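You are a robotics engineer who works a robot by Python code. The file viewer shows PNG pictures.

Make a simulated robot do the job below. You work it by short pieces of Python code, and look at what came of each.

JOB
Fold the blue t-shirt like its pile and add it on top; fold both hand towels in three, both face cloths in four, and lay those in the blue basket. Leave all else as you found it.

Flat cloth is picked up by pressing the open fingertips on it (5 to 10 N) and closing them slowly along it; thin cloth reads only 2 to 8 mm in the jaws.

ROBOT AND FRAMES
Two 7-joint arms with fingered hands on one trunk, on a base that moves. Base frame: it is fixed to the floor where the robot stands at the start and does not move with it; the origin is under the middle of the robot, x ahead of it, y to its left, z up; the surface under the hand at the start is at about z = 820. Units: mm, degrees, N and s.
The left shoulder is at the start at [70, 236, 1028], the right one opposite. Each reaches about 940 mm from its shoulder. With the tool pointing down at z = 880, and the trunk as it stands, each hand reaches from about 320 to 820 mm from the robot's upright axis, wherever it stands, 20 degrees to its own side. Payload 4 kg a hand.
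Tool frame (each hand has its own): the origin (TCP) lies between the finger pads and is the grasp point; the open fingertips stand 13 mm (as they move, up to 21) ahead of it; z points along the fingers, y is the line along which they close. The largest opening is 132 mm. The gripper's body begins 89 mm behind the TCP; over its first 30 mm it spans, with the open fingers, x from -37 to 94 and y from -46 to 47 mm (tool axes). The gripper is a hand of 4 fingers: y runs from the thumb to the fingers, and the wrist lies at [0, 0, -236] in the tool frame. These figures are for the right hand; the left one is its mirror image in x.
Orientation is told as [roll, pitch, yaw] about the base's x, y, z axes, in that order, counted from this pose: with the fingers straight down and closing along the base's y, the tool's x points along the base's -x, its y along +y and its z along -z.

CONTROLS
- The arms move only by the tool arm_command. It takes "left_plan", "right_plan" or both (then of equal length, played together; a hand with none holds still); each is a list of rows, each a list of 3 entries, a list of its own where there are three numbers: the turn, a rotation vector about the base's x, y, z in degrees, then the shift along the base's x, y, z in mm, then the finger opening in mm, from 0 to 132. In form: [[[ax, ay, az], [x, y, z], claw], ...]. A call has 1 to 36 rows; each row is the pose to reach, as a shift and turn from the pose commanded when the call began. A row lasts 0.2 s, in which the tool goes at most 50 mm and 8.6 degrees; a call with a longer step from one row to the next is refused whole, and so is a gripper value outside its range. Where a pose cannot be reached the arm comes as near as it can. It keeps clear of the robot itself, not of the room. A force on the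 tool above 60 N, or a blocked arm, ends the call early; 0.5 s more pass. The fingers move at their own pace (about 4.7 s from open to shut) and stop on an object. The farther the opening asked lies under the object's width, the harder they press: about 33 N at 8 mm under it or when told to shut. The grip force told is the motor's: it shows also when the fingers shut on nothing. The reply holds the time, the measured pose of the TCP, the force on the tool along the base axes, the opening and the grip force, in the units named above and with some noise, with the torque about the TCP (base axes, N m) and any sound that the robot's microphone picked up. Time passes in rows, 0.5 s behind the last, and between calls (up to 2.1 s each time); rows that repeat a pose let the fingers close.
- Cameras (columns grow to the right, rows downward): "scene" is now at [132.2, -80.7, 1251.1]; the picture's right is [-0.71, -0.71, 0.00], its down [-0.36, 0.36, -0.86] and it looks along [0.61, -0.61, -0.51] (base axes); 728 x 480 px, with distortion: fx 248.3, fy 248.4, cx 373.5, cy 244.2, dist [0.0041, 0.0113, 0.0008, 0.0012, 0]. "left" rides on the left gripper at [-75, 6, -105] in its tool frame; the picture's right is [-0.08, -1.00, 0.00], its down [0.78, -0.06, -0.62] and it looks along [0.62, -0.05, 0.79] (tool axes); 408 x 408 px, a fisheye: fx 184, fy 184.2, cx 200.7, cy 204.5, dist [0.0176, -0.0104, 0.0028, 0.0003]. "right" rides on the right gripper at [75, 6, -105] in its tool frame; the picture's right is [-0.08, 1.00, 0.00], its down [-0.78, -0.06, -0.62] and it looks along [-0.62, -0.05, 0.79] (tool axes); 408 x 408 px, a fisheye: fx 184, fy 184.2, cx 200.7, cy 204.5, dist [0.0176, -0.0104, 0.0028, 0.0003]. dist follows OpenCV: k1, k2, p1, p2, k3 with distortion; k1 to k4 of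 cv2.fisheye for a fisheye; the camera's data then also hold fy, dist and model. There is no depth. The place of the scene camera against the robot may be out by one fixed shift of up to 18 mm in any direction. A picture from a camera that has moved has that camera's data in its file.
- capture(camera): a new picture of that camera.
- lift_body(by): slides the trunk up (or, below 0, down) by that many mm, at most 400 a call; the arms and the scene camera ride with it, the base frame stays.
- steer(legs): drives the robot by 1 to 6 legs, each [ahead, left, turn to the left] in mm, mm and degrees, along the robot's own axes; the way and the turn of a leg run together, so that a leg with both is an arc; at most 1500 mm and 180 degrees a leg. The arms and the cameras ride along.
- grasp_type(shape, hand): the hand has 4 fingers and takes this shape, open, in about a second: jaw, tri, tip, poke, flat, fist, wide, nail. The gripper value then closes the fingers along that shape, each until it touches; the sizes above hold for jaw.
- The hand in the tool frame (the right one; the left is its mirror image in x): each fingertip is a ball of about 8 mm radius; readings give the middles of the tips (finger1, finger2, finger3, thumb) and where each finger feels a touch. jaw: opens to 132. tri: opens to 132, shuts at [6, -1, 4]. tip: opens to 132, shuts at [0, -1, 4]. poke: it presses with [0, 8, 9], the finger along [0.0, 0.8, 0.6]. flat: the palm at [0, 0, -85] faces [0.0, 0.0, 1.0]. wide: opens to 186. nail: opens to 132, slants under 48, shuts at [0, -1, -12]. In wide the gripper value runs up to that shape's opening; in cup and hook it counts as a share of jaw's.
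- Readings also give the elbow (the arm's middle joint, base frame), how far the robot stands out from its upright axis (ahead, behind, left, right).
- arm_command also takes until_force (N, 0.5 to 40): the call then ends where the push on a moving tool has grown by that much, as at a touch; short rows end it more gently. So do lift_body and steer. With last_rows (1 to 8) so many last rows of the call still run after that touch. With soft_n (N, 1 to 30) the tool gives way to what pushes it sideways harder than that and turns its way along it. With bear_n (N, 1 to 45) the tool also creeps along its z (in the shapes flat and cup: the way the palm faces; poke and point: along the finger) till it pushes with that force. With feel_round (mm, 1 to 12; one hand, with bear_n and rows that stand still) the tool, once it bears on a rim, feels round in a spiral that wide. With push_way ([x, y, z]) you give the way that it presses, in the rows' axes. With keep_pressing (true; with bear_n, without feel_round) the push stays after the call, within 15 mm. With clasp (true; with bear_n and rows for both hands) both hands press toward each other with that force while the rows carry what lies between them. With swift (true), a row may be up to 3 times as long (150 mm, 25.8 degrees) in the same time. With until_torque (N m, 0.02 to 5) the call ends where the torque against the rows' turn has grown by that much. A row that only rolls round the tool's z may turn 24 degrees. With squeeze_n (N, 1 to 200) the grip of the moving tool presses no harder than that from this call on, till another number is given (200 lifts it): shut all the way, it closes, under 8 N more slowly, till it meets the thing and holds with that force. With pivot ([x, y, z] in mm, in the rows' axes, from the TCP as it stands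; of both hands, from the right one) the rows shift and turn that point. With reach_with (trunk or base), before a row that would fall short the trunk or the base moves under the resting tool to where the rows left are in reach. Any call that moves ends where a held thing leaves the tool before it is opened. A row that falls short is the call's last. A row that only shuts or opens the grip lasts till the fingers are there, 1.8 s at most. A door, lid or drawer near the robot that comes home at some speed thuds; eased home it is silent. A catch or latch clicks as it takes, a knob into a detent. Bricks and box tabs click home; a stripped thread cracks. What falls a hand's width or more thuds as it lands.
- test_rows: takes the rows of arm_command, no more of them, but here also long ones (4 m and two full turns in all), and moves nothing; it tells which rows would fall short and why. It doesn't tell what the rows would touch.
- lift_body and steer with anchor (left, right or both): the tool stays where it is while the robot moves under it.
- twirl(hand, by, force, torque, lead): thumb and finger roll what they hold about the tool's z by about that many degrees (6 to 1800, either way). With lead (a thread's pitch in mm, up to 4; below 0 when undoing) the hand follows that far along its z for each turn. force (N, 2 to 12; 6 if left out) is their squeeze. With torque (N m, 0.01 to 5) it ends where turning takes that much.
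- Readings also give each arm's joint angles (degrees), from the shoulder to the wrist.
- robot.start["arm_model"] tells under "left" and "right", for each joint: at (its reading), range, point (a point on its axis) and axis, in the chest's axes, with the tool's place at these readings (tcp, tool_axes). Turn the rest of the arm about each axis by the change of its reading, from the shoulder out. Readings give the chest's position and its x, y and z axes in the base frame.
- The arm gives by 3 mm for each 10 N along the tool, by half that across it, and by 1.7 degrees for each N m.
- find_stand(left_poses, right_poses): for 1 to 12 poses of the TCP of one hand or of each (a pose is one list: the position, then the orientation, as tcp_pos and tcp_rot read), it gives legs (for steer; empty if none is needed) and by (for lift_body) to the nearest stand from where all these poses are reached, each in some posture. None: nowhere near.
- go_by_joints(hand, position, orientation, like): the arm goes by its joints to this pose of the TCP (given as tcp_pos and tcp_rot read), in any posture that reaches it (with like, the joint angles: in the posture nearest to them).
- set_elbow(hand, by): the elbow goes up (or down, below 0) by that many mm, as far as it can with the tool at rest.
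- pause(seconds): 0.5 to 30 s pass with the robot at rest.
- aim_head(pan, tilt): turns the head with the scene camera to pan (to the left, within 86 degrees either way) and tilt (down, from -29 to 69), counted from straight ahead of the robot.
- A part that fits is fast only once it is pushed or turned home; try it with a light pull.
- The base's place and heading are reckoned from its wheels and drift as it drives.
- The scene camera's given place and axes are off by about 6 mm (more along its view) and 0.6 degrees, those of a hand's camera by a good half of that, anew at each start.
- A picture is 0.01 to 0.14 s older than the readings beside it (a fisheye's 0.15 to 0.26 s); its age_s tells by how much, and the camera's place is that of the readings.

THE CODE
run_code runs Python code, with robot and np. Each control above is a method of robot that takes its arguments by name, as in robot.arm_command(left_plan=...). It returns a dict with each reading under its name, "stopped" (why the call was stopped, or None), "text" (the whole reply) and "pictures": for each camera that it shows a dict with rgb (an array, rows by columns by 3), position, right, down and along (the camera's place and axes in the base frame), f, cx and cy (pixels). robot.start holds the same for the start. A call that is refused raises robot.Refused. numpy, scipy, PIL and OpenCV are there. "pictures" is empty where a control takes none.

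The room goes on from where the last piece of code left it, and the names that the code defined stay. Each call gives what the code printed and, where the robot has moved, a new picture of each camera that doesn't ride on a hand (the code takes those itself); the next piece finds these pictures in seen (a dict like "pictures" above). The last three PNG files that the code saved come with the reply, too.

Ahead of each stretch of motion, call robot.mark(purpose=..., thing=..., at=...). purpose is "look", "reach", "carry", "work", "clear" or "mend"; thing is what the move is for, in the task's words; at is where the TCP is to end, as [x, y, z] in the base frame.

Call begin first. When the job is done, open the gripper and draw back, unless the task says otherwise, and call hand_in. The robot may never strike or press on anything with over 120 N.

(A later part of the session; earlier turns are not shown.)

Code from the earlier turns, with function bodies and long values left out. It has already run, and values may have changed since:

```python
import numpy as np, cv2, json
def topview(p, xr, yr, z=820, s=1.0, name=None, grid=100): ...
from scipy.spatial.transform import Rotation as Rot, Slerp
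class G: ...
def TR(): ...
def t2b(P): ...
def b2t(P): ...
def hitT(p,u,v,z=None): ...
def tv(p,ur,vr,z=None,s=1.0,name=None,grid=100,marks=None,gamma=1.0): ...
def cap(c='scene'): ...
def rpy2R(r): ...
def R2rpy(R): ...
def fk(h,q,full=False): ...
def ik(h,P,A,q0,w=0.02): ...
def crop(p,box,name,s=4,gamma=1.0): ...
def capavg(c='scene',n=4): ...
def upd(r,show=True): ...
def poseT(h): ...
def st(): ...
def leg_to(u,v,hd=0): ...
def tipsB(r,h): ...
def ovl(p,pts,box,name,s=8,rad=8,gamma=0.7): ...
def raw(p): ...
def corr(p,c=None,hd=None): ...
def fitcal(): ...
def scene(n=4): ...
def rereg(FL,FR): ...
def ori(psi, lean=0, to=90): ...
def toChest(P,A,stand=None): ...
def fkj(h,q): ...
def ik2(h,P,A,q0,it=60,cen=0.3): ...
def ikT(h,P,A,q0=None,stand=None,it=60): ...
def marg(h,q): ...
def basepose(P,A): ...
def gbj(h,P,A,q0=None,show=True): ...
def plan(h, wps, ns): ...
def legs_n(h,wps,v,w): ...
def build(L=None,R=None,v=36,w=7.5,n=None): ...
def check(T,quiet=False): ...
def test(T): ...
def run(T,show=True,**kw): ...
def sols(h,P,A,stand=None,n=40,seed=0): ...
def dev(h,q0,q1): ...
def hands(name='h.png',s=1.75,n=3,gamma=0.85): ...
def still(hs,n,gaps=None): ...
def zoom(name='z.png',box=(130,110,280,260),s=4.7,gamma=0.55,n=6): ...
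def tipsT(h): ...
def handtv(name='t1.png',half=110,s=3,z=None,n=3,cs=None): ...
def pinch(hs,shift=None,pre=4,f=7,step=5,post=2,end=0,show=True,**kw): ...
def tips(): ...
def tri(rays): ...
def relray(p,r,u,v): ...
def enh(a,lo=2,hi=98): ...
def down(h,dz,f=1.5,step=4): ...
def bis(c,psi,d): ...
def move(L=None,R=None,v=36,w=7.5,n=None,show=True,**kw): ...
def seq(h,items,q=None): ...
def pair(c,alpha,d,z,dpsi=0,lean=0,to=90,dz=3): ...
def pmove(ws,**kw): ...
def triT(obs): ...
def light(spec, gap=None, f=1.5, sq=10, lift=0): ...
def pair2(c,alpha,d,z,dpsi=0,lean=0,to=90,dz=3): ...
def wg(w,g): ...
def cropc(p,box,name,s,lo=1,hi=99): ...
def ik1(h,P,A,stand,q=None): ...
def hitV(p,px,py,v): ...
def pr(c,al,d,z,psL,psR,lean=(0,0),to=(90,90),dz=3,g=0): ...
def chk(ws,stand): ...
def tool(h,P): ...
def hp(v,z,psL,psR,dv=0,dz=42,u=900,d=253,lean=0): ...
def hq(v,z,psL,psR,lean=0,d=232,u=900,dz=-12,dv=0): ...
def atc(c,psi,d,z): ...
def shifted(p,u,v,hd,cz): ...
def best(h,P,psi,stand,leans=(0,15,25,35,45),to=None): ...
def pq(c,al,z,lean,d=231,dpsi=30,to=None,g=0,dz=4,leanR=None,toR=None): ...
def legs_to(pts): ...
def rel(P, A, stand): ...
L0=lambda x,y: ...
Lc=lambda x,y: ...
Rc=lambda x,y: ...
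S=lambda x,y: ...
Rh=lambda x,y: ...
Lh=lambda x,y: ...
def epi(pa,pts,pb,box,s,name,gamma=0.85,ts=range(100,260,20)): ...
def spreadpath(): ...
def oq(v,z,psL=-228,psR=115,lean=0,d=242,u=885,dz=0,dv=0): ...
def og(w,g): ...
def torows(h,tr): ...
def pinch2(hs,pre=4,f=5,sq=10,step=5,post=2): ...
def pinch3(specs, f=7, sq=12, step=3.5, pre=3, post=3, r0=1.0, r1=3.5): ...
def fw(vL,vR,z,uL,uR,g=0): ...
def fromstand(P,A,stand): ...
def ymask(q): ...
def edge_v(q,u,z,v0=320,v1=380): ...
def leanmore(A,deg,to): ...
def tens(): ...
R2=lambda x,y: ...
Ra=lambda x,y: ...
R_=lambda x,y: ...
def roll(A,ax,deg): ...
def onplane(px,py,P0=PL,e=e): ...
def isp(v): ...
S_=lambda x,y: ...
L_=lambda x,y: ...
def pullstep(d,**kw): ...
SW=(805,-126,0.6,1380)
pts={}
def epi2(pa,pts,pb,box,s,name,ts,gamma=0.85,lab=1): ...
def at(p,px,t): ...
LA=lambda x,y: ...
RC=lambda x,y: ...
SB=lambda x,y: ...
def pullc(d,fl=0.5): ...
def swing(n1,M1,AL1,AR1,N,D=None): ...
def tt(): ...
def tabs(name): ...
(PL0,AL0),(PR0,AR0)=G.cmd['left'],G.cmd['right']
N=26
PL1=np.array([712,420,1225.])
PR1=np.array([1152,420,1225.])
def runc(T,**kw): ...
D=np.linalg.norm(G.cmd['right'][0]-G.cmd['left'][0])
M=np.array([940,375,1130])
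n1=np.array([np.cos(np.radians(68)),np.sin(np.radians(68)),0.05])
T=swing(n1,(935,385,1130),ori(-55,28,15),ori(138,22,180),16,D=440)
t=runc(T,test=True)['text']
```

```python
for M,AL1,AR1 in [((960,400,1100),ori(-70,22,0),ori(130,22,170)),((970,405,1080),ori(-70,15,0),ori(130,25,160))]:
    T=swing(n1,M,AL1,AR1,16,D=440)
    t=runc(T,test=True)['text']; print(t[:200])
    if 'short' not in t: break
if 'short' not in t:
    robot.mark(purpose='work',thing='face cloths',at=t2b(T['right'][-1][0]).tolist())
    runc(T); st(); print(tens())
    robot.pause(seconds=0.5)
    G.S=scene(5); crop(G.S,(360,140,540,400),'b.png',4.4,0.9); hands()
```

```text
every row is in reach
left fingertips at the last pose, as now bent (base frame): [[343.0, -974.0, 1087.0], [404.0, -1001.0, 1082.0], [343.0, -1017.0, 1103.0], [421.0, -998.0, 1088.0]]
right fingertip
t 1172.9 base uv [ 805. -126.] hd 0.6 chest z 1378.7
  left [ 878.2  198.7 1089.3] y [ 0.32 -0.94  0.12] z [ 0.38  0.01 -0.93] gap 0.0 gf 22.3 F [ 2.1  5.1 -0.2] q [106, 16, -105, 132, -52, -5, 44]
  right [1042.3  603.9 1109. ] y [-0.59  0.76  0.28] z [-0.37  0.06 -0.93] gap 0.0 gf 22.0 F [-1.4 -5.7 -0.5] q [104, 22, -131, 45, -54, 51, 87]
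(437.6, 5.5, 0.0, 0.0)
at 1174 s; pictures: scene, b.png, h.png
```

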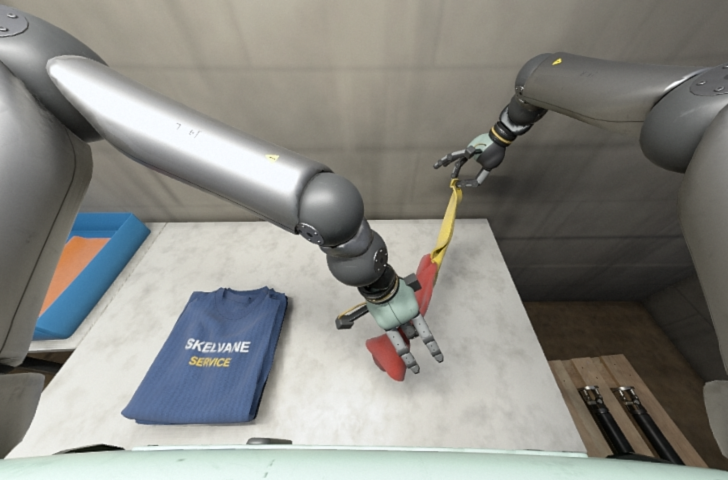

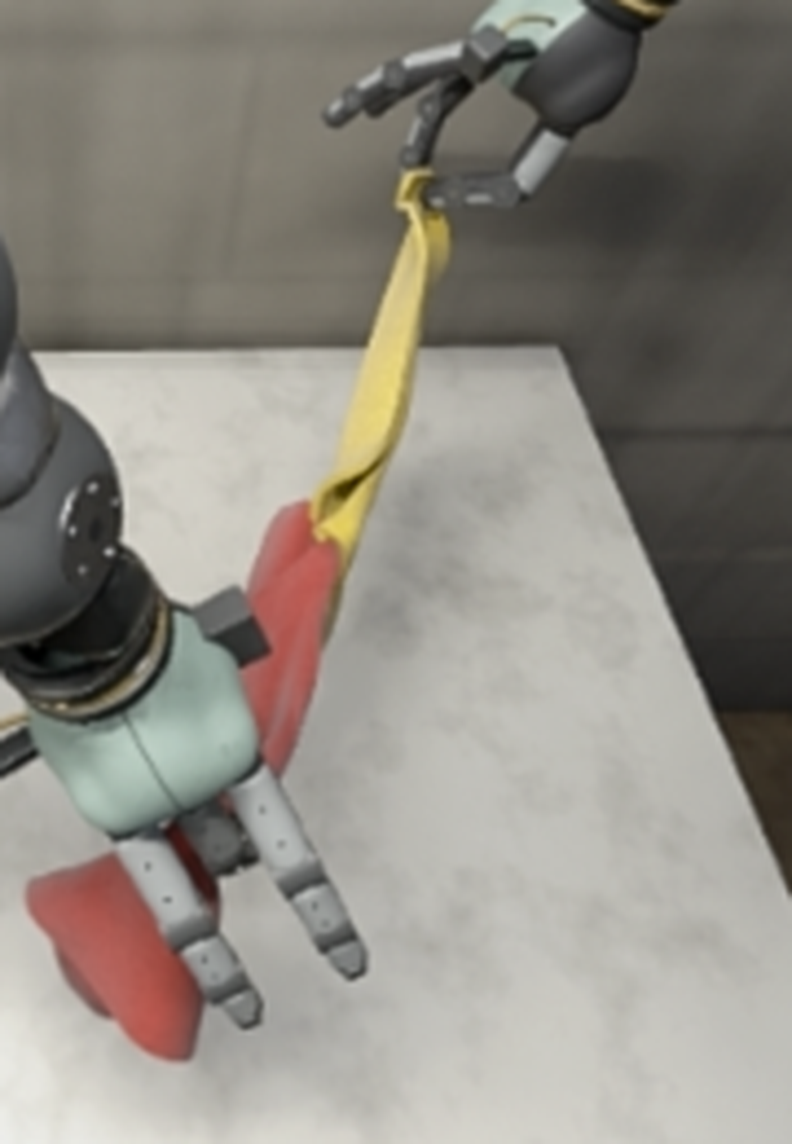

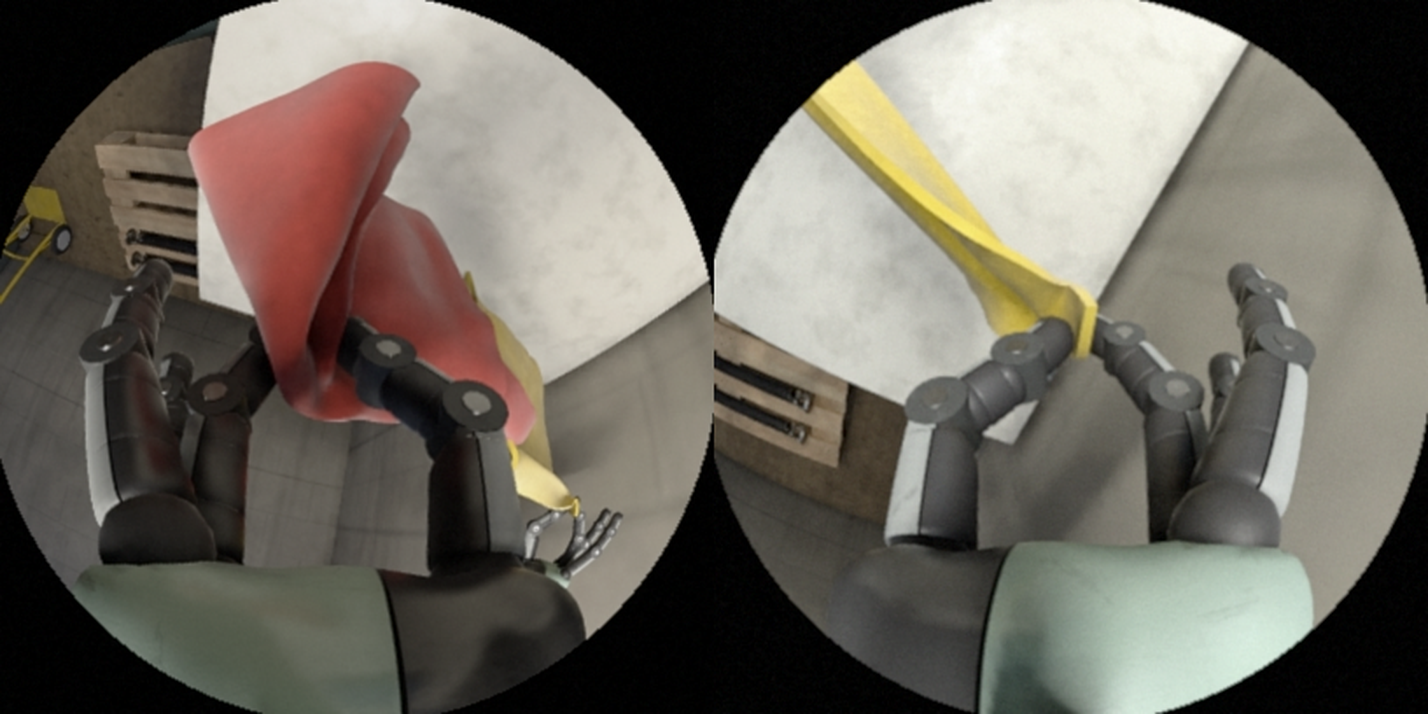

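```python
T=swing((0,0.0,1),(985,430,1222),ori(-60,62,20),ori(105,28,175),18,D=440)
t=runc(T,test=True)['text']; print(t[:200])
if 'short' not in t:
    robot.mark(purpose='work',thing='face cloths',at=t2b(T['right'][-1][0]).tolist())
    runc(T); st(); print(tens())
    robot.pause(seconds=0.5)
    G.S=scene(5); crop(G.S,(360,40,560,340),'b.png',3.8,0.9); hands()
```

```text
every row is in reach
left fingertips at the last pose, as now bent (base frame): [[519.0, -1180.0, 992.0], [585.0, -1192.0, 999.0], [526.0, -1201.0, 1032.0], [601.0, -1183.0, 1001.0]]
right fingertip
t 1178.5 base uv [ 805. -126.] hd 0.6 chest z 1379.3
  left [ 984.6  429.7 1002.4] y [ 0.41 -0.9   0.15] z [ 0.83  0.3  -0.47] gap 0.0 gf 21.9 F [-0.1  0.1  1.6] q [74, 19, -111, 91, -1, -8, -4]
  right [ 985.6  431.1 1441.2] y [-0.21  0.96  0.16] z [-0.46  0.04 -0.88] gap 0.0 gf 22.1 F [ 0.5 -0.2 -2.4] q [147, 33, -126, 79, -74, 64, 126]
(438.8, 1.6, 0.0, 0.0)
at 1180 s; pictures: scene, b.png, h.png
```

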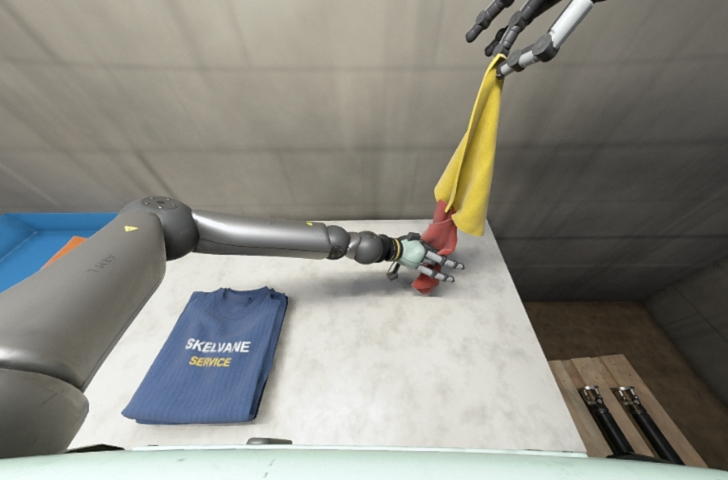

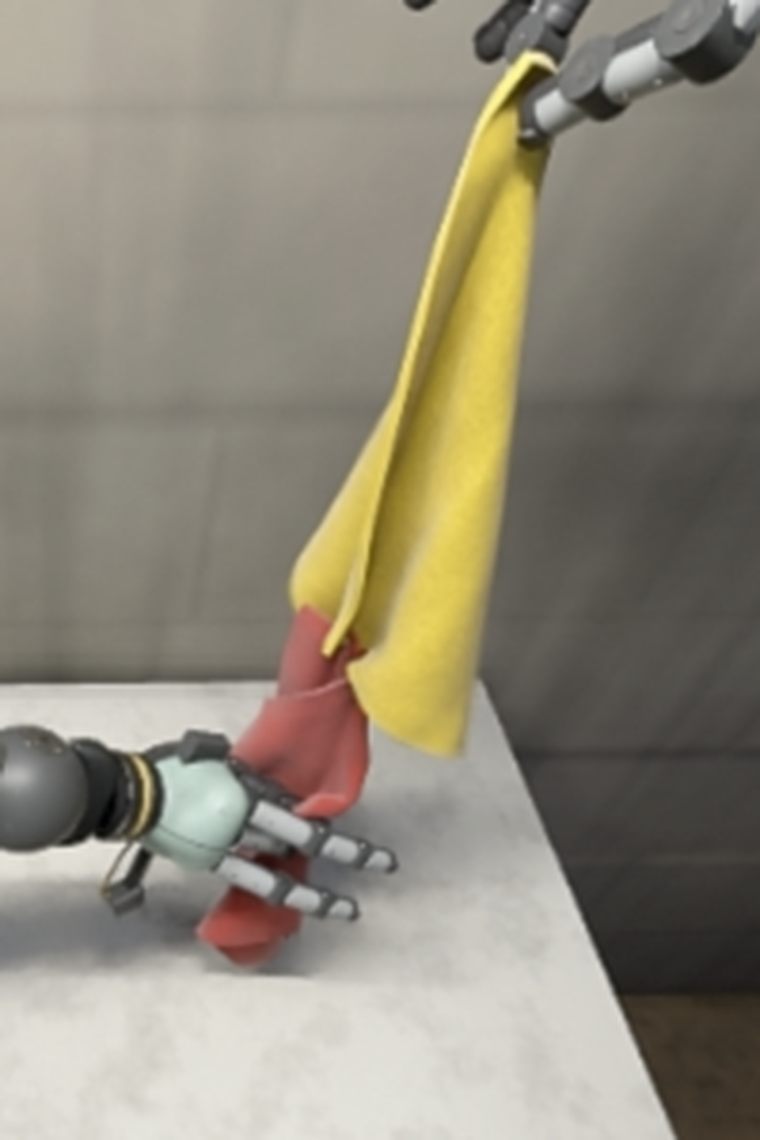

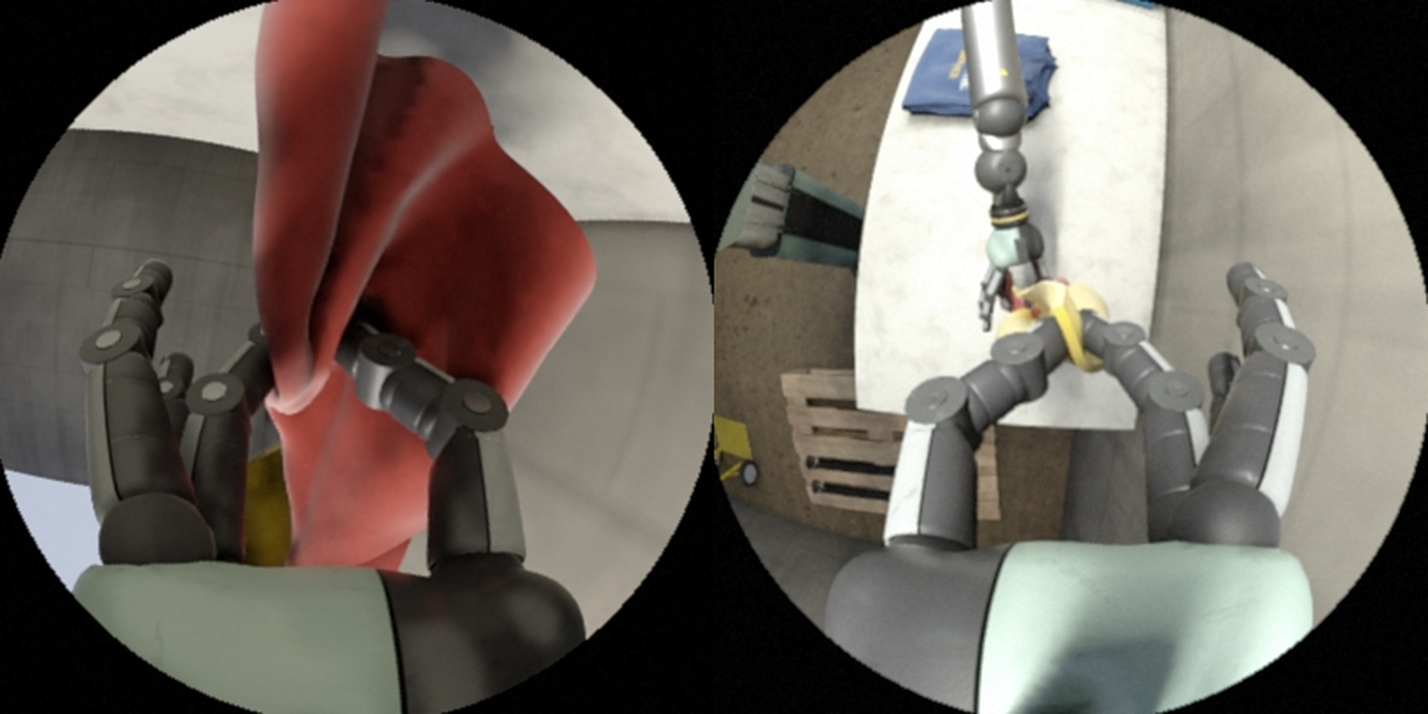

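```python
PL,AL_=poseT('left'); PR,AR_=poseT('right')
robot.mark(purpose='reach',thing='red face cloth corner',at=t2b((850,385,1000)).tolist())
r=move(L=[(PL+[0,0,12],AL_,40),(PL-AL_[:,2]*60+[0,0,0],AL_,48),((845,385,1010),ori(-75,62,15),34)],R=[(PR,AR_,0),(PR,AR_,0),(PR+[0,0,8],AR_,0)],v=26,n=[6,3,4])
robot.pause(seconds=0.8)
G.S=scene(5); crop(G.S,(370,150,530,330),'b.png',6,0.9); G.L=capavg('left',5); crop(G.L,(90,0,330,300),'a.png',3.8,0.9)
```

```text
t 1184.5 base uv [ 805. -126.] hd 0.6 chest z 1380.5
  left [ 844.5  385.  1010.3] y [ 0.27 -0.96  0.  ] z [ 0.85  0.23 -0.47] gap 31.9 gf 0.1 F [0.5 0.5 0.1] q [78, 41, -117, 107, 2, 2, -22]
  right [ 984.5  430.6 1450.3] y [-0.21  0.96  0.16] z [-0.46  0.04 -0.88] gap 0.0 gf 22.3 F [ 0.1 -0.4 -0.6] q [148, 32, -127, 77, -74, 65, 125]
at 1186 s; pictures: scene, b.png, a.png
```

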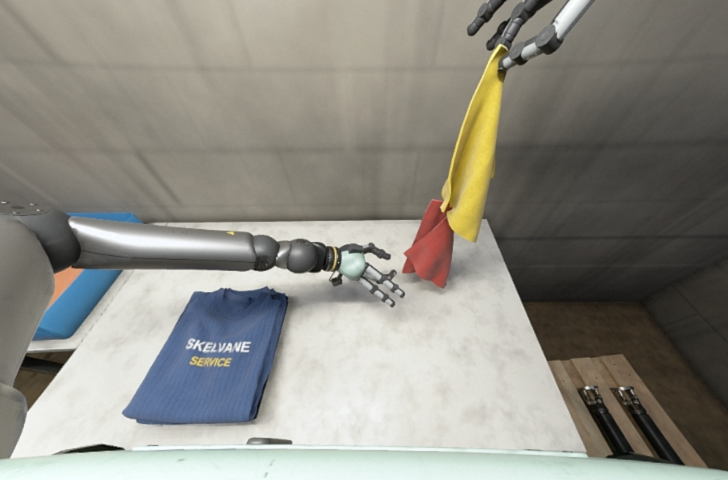

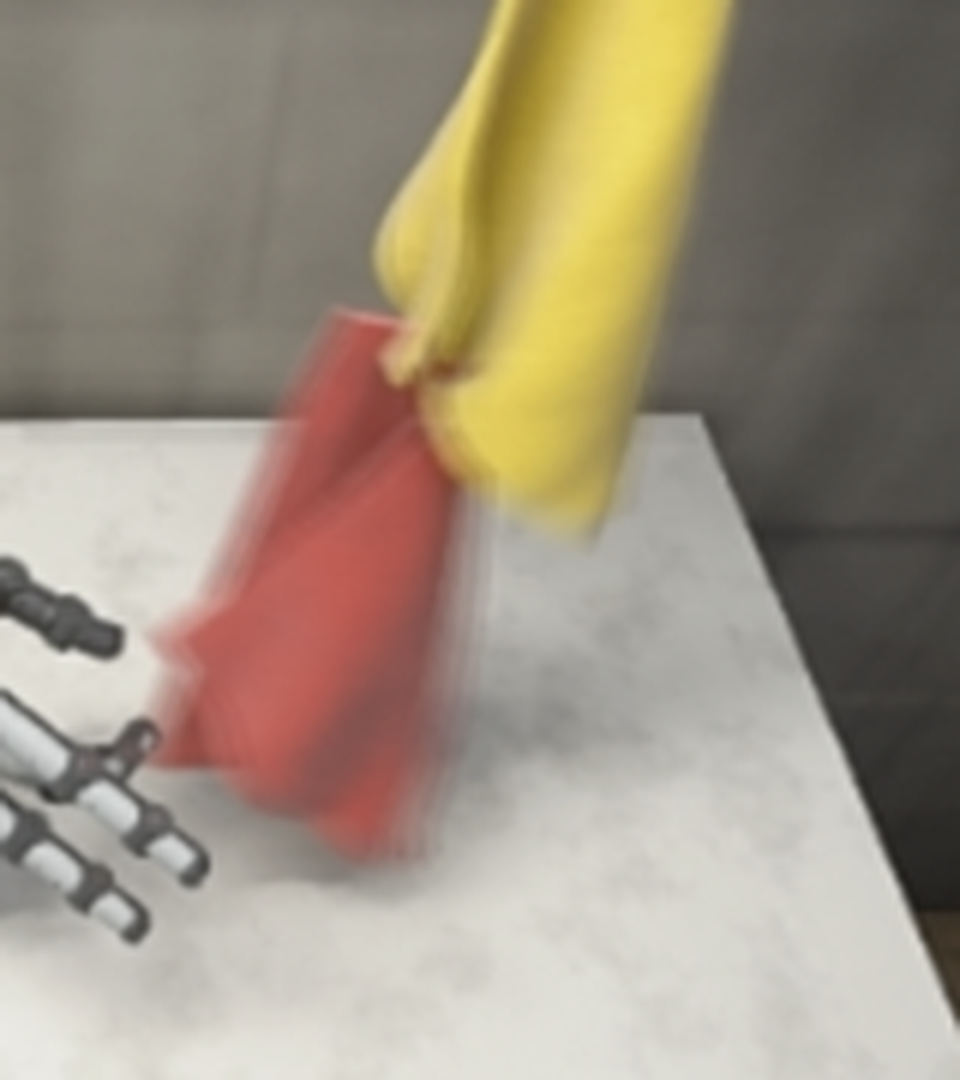

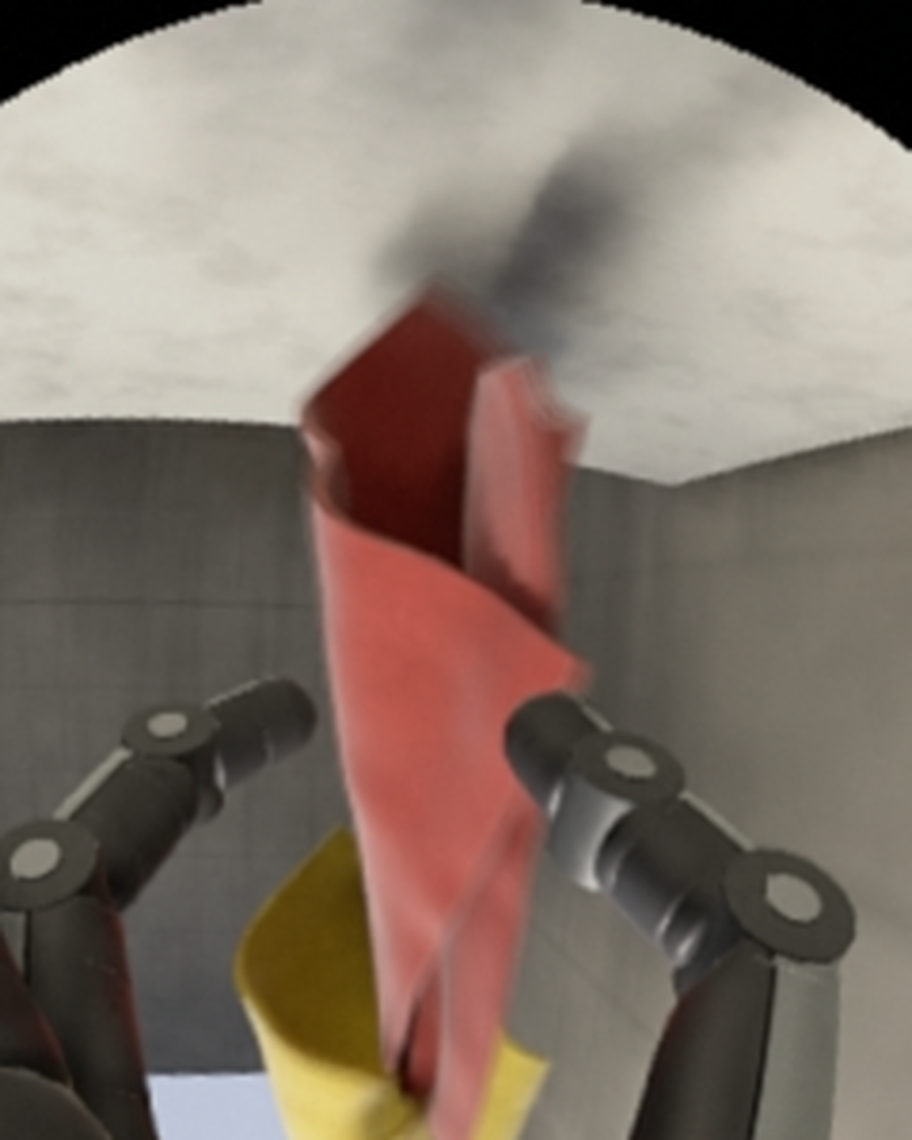

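```python
PR,AR_=poseT('right')
r=move(R=[(PR+[0,0,-32],AR_,0)],v=10)
robot.pause(seconds=1.2)
G.S=scene(5); crop(G.S,(370,170,510,320),'b.png',7,0.9); G.L=capavg('left',5); crop(G.L,(120,20,300,280),'a.png',4.4,0.8)
```

```text
t 1189.7 base uv [ 805. -126.] hd 0.6 chest z 1380.5
  left [ 845.   385.3 1010.1] y [ 0.26 -0.96  0.  ] z [ 0.85  0.23 -0.47] gap 31.9 gf 0.1 F [0.4 0.5 0.3] q [78, 41, -117, 107, 2, 2, -22]
  right [ 985.3  430.8 1418. ] y [-0.22  0.96  0.16] z [-0.46  0.04 -0.89] gap 0.0 gf 21.9 F [ 0.3 -0.4 -0.6] q [145, 37, -123, 83, -72, 59, 128]
at 1192 s; pictures: scene, b.png, a.png
```

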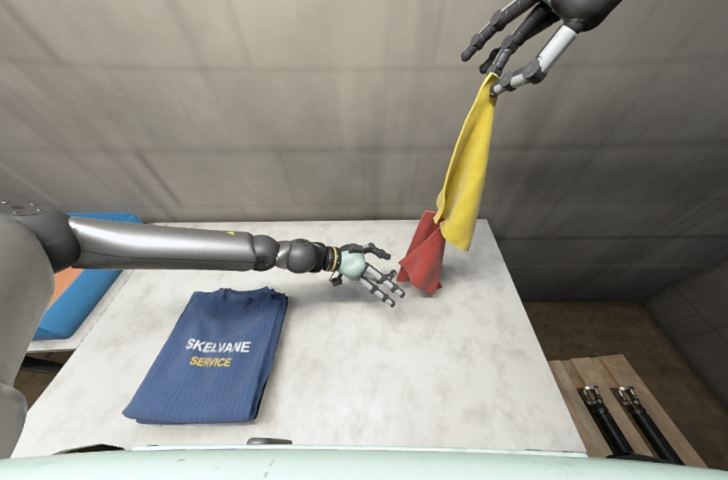

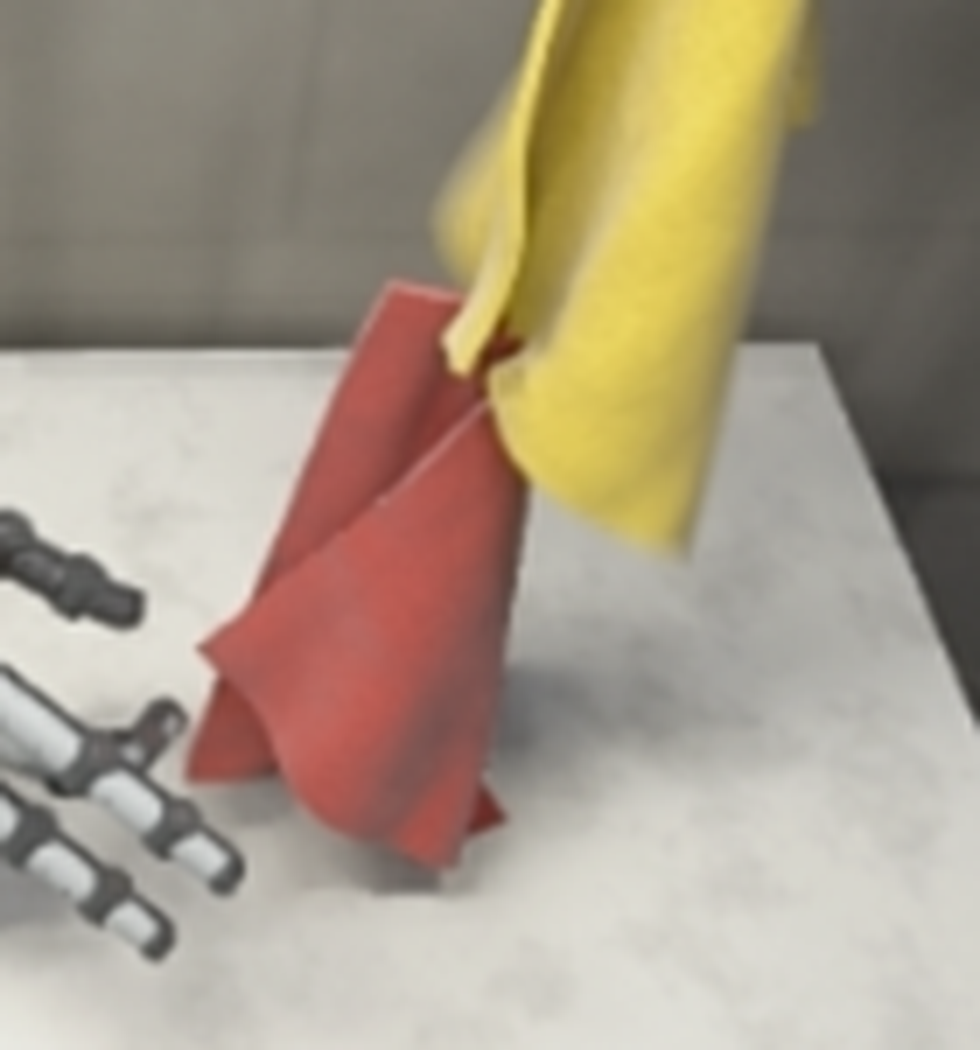

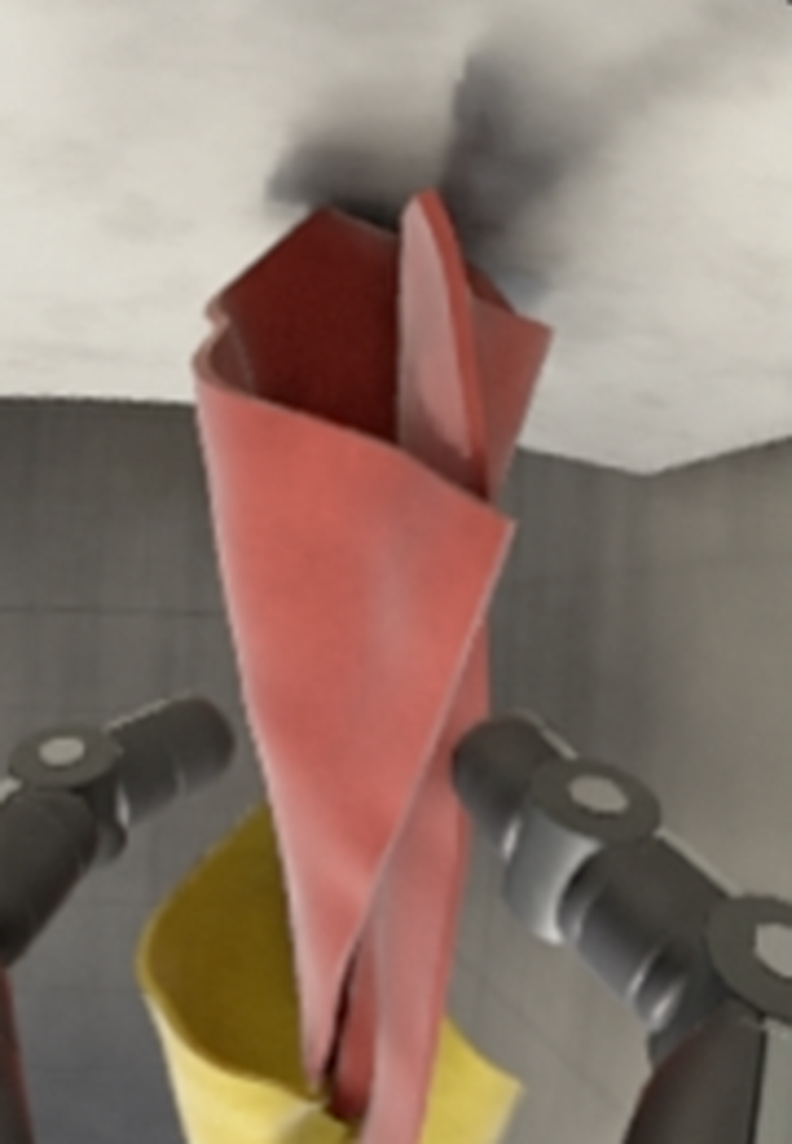

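```python
LA=lambda x,y:(120+x/4.4-.5,20+y/4.4-.5); SB=lambda x,y:(370+x/7-.5,170+y/7-.5)
for nm,obs in [('r3',[(G.L,*LA(428,188)),(G.S,*SB(187,778))]),('r1',[(G.L,*LA(514,520)),(G.S,*SB(198,650))]),('lobe',[(G.L,*LA(208,312)),(G.S,*SB(445,872))]),('knot',[(G.L,*LA(325,1095)),(G.S,*SB(492,385))])]:
    P,e=triT(obs); pts[nm]=P; print(nm,P,np.round(e,1))
epi2(G.L,[LA(428,188),LA(402,240),LA(455,300),LA(552,330)],G.S,(380,230,460,310),11,'b.png',range(170,330,20))
for px in [LA(428,188),LA(402,240),LA(455,300)]: print([at(G.L,px,t).tolist() for t in (190,210,230,250)])
```

```text
r3 [880. 405. 882.] [3. 3.]
r1 [880. 427. 957.] [0.2 0.2]
lobe [992. 368. 872.] [0.4 0.4]
knot [ 962.  417. 1135.] [2.5 2.5]
[[872.0, 399.0, 886.0], [887.0, 405.0, 875.0], [903.0, 411.0, 864.0], [919.0, 417.0, 853.0]]
[[880.0, 397.0, 897.0], [896.0, 403.0, 887.0], [912.0, 408.0, 877.0], [929.0, 414.0, 867.0]]
[[881.0, 411.0, 908.0], [898.0, 418.0, 899.0], [914.0, 424.0, 891.0], [931.0, 431.0, 882.0]]
at 1192 s; pictures: b.png
```

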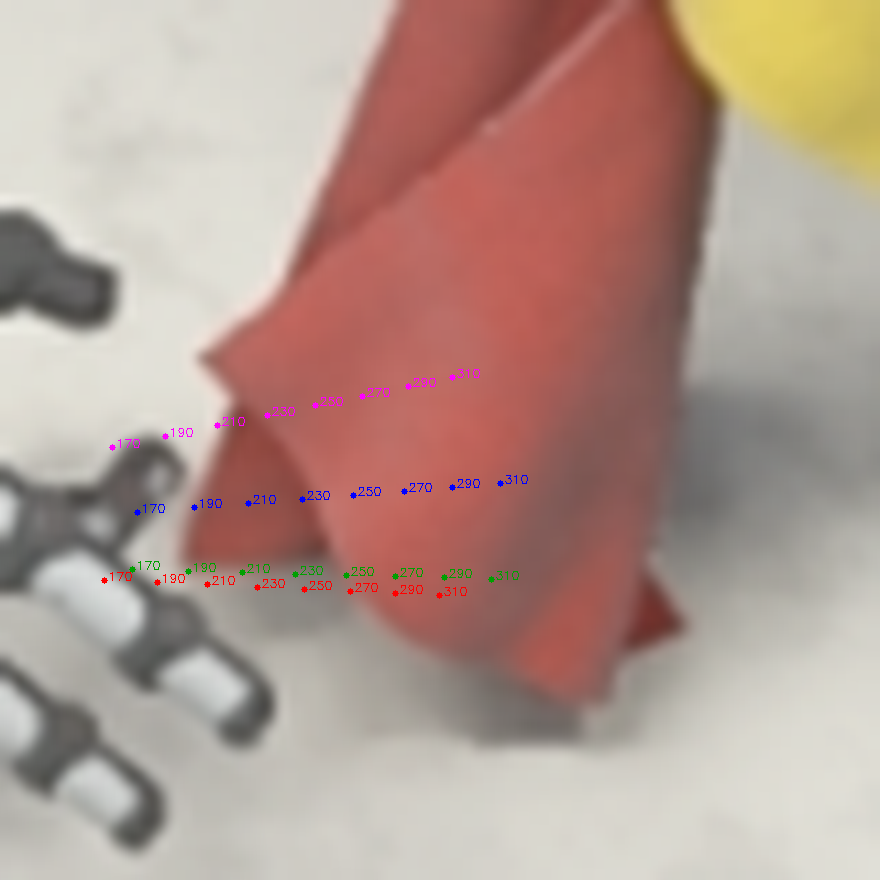

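```python
WL=[((775,378,1005),ori(-45,64,12),30),((760,380,985),ori(25,66,10),28),((790,388,940),ori(88,69,8),26),((835,398,912),ori(97,70,8),26)]
seq('left',[(SW,w[0],w[1]) for w in WL+[((896,410,900),ori(97,70,8),0)]])
robot.mark(purpose='reach',thing='red face cloth corner',at=t2b((896,410,900)).tolist())
r=move(L=WL,w=8.2)
G.S=scene(4); crop(G.S,(350,200,470,320),'b.png',8,0.9); G.L=capavg('left',4); crop(G.L,(90,40,310,280),'a.png',4.4,0.9)
```

```text
left (805, -126, 0.6, 1380) (775, 378, 1005) err 0 0 m 39 [69, 52, -106, 105, -7, 14, 1]
   left (805, -126, 0.6, 1380) (760, 380, 985) err 0 0 m 44 [58, 53, -93, 100, -14, 21, 65]
   left (805, -126, 0.6, 1380) (790, 388, 940) err 0 0 m 51 [46, 44, -81, 88, -20, 25, 121]
   left (805, -126, 0.6, 1380) (835, 398, 912) err 0 0 m 46 [43, 35, -78, 80, -22, 25, 126]
   left (805, -126, 0.6, 1380) (896, 410, 900) err 0 0 m 47 [43, 26, -78, 73, -22, 22, 125]
t 1197.2 base uv [ 805. -126.] hd 0.6 chest z 1379.1
  left [835.4 398.2 911.7] y [-0.14  0.99  0.01] z [ 0.93  0.13 -0.34] gap 25.5 gf 0.1 F [0.4 0.5 0.1] q [49, 36, -90, 82, -11, 25, 133]
  right [ 985.   430.4 1418.5] y [-0.22  0.96  0.16] z [-0.46  0.04 -0.89] gap 0.0 gf 22.1 F [ 0.1 -0.6 -0.5] q [145, 37, -123, 83, -72, 59, 128]
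at 1198 s; pictures: scene, b.png, a.png
```

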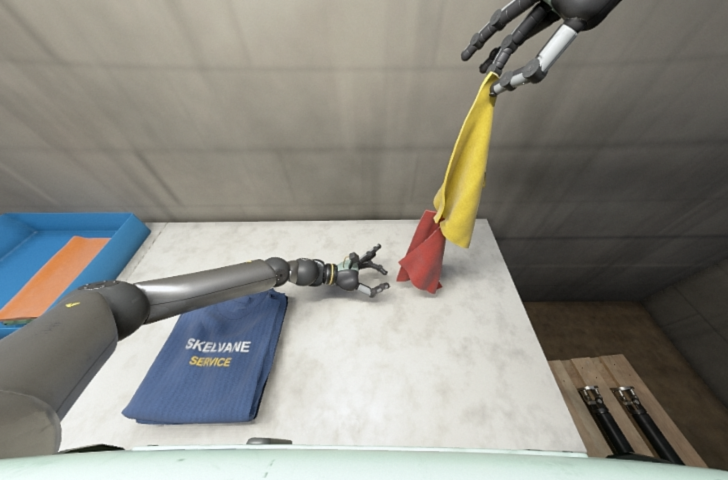

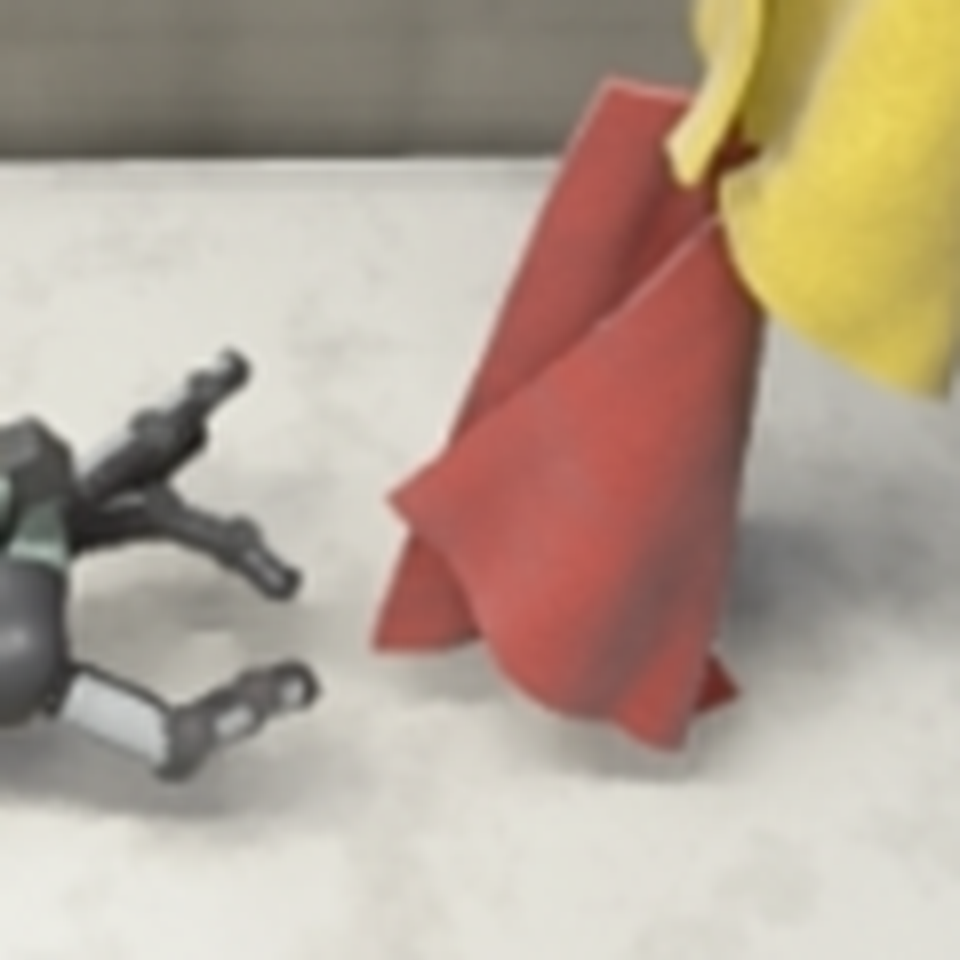

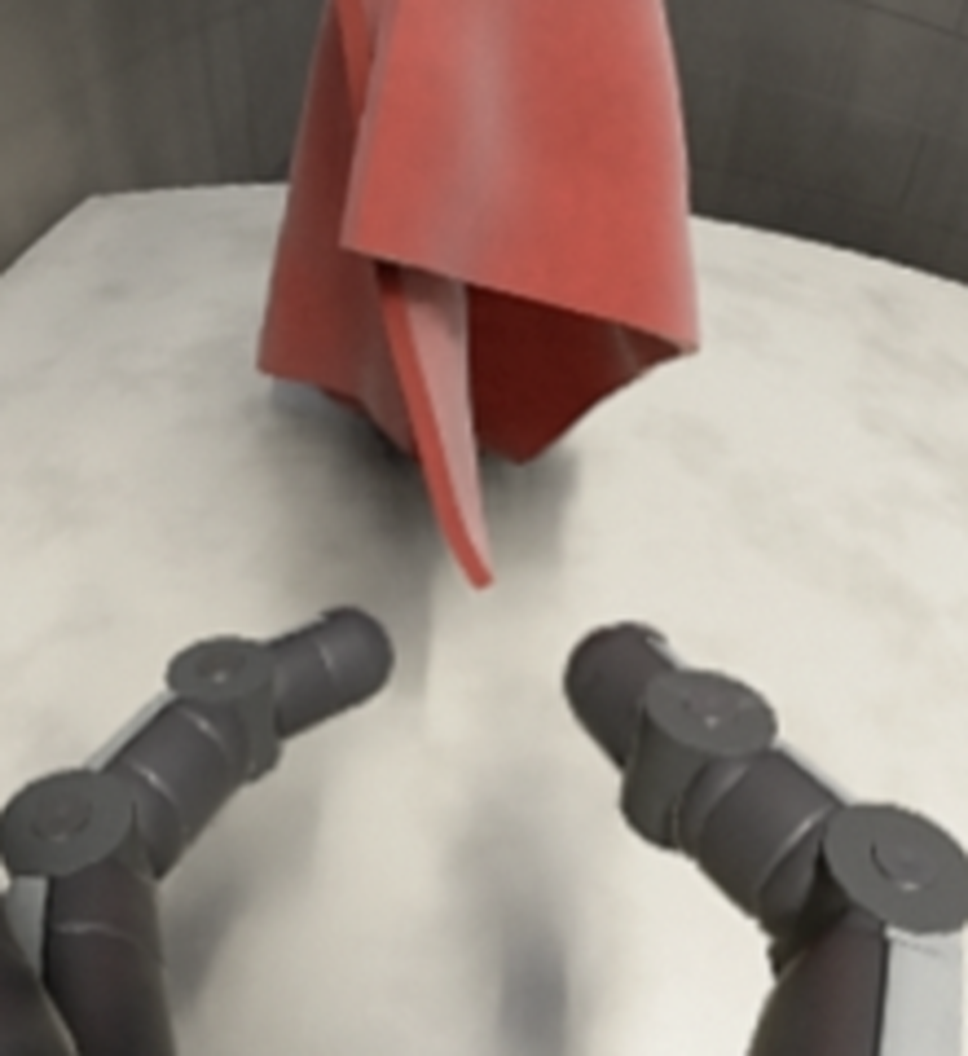

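```python
LA=lambda x,y:(90+x/4.4-.5,40+y/4.4-.5); SB=lambda x,y:(350+x/8-.5,200+y/8-.5)
P,e=triT([(G.L,*LA(483,588)),(G.S,*SB(373,651))]); print(P,e)
P2,e=triT([(G.L,*LA(425,440)),(G.S,*SB(397,580))]); print(P2,e)
tgt=np.array([P[0]+19,P[1]+10,P[2]+19.]); print(tgt)
A=ori(98,70,8)
r=move(L=[(tgt-[25,3,-2],A,25),(tgt,A,25)],v=14)
G.L=capavg('left',2); crop(G.L,(90,80,310,300),'a.png',4.4,0.9)
G.S=scene(2); crop(G.S,(350,200,470,320),'b.png',8,0.9)
```

```text
[879. 405. 886.] [0.0, 0.0]
[887. 419. 917.] [0.8, 0.8]
[898. 415. 905.]
t 1201.1 base uv [ 805. -126.] hd 0.6 chest z 1379.2
  left [898.3 415.  904.7] y [-0.14  0.99  0.01] z [ 0.93  0.13 -0.35] gap 24.9 gf 0.0 F [0.3 0.3 0.5] q [50, 27, -90, 74, -11, 23, 134]
  right [ 985.8  431.2 1417.8] y [-0.22  0.96  0.16] z [-0.46  0.04 -0.88] gap 0.0 gf 21.7 F [ 0.1 -0.4 -0.7] q [145, 37, -123, 83, -72, 59, 128]
at 1202 s; pictures: scene, a.png, b.png
```

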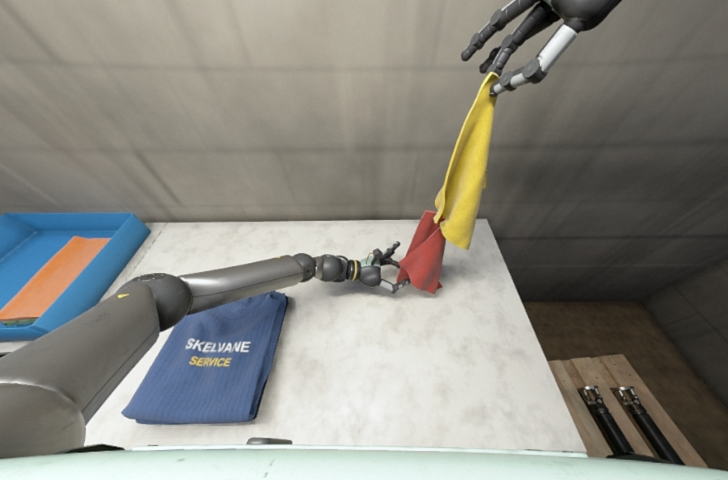

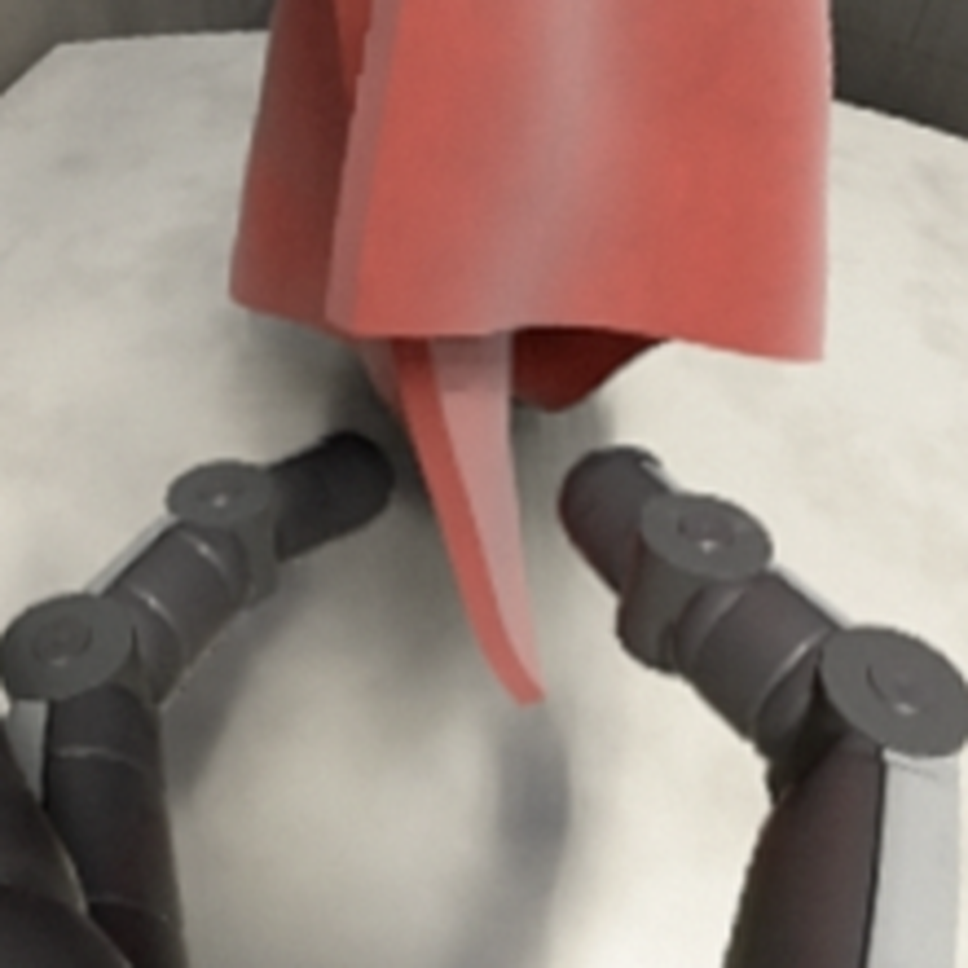

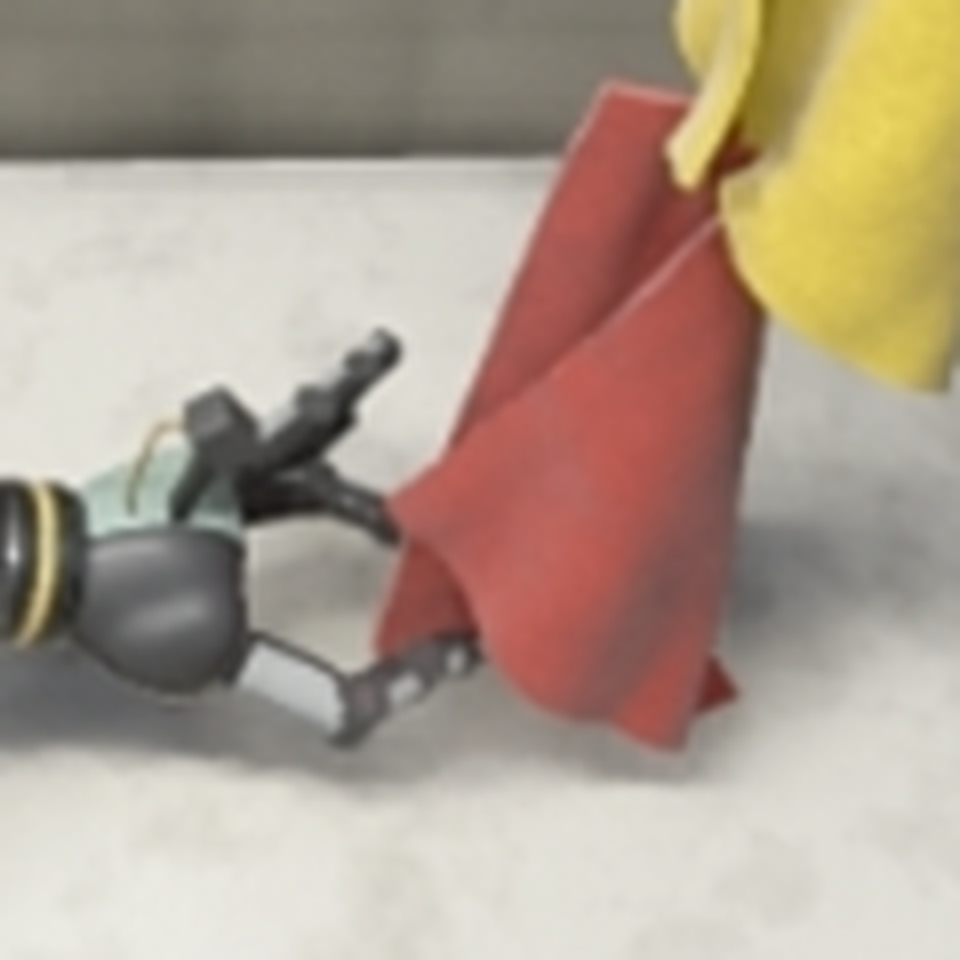

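```python
PL,AL_=poseT('left'); PR,AR_=poseT('right')
r=move(L=[(PL,AL_,0),(PL,AL_,0)],n=[5,2],squeeze_n=22)
G.cmd={h:poseT(h) for h in ('left','right')}
robot.mark(purpose='work',thing='face cloths',at=t2b((1210,400,1160)).tolist())
pullc(24,0.0)
G.L=capavg('left',2); crop(G.L,(90,80,310,300),'a.png',4.4,0.9)
```

```text
t 1204.8 base uv [ 805. -126.] hd 0.6 chest z 1379.2
  left [897.9 415.4 904.6] y [-0.14  0.99  0.  ] z [ 0.93  0.13 -0.34] gap 8.1 gf 22.2 F [0.4 0.5 0.3] q [50, 27, -90, 74, -11, 23, 134]
  right [ 985.4  431.1 1417.9] y [-0.22  0.96  0.16] z [-0.46  0.04 -0.88] gap 0.0 gf 22.4 F [ 0.3 -0.5 -0.7] q [145, 37, -123, 83, -72, 59, 128]
1205.8 (542.0, 3.6, 8.1, 0.0)
at 1206 s; pictures: scene, a.png
```

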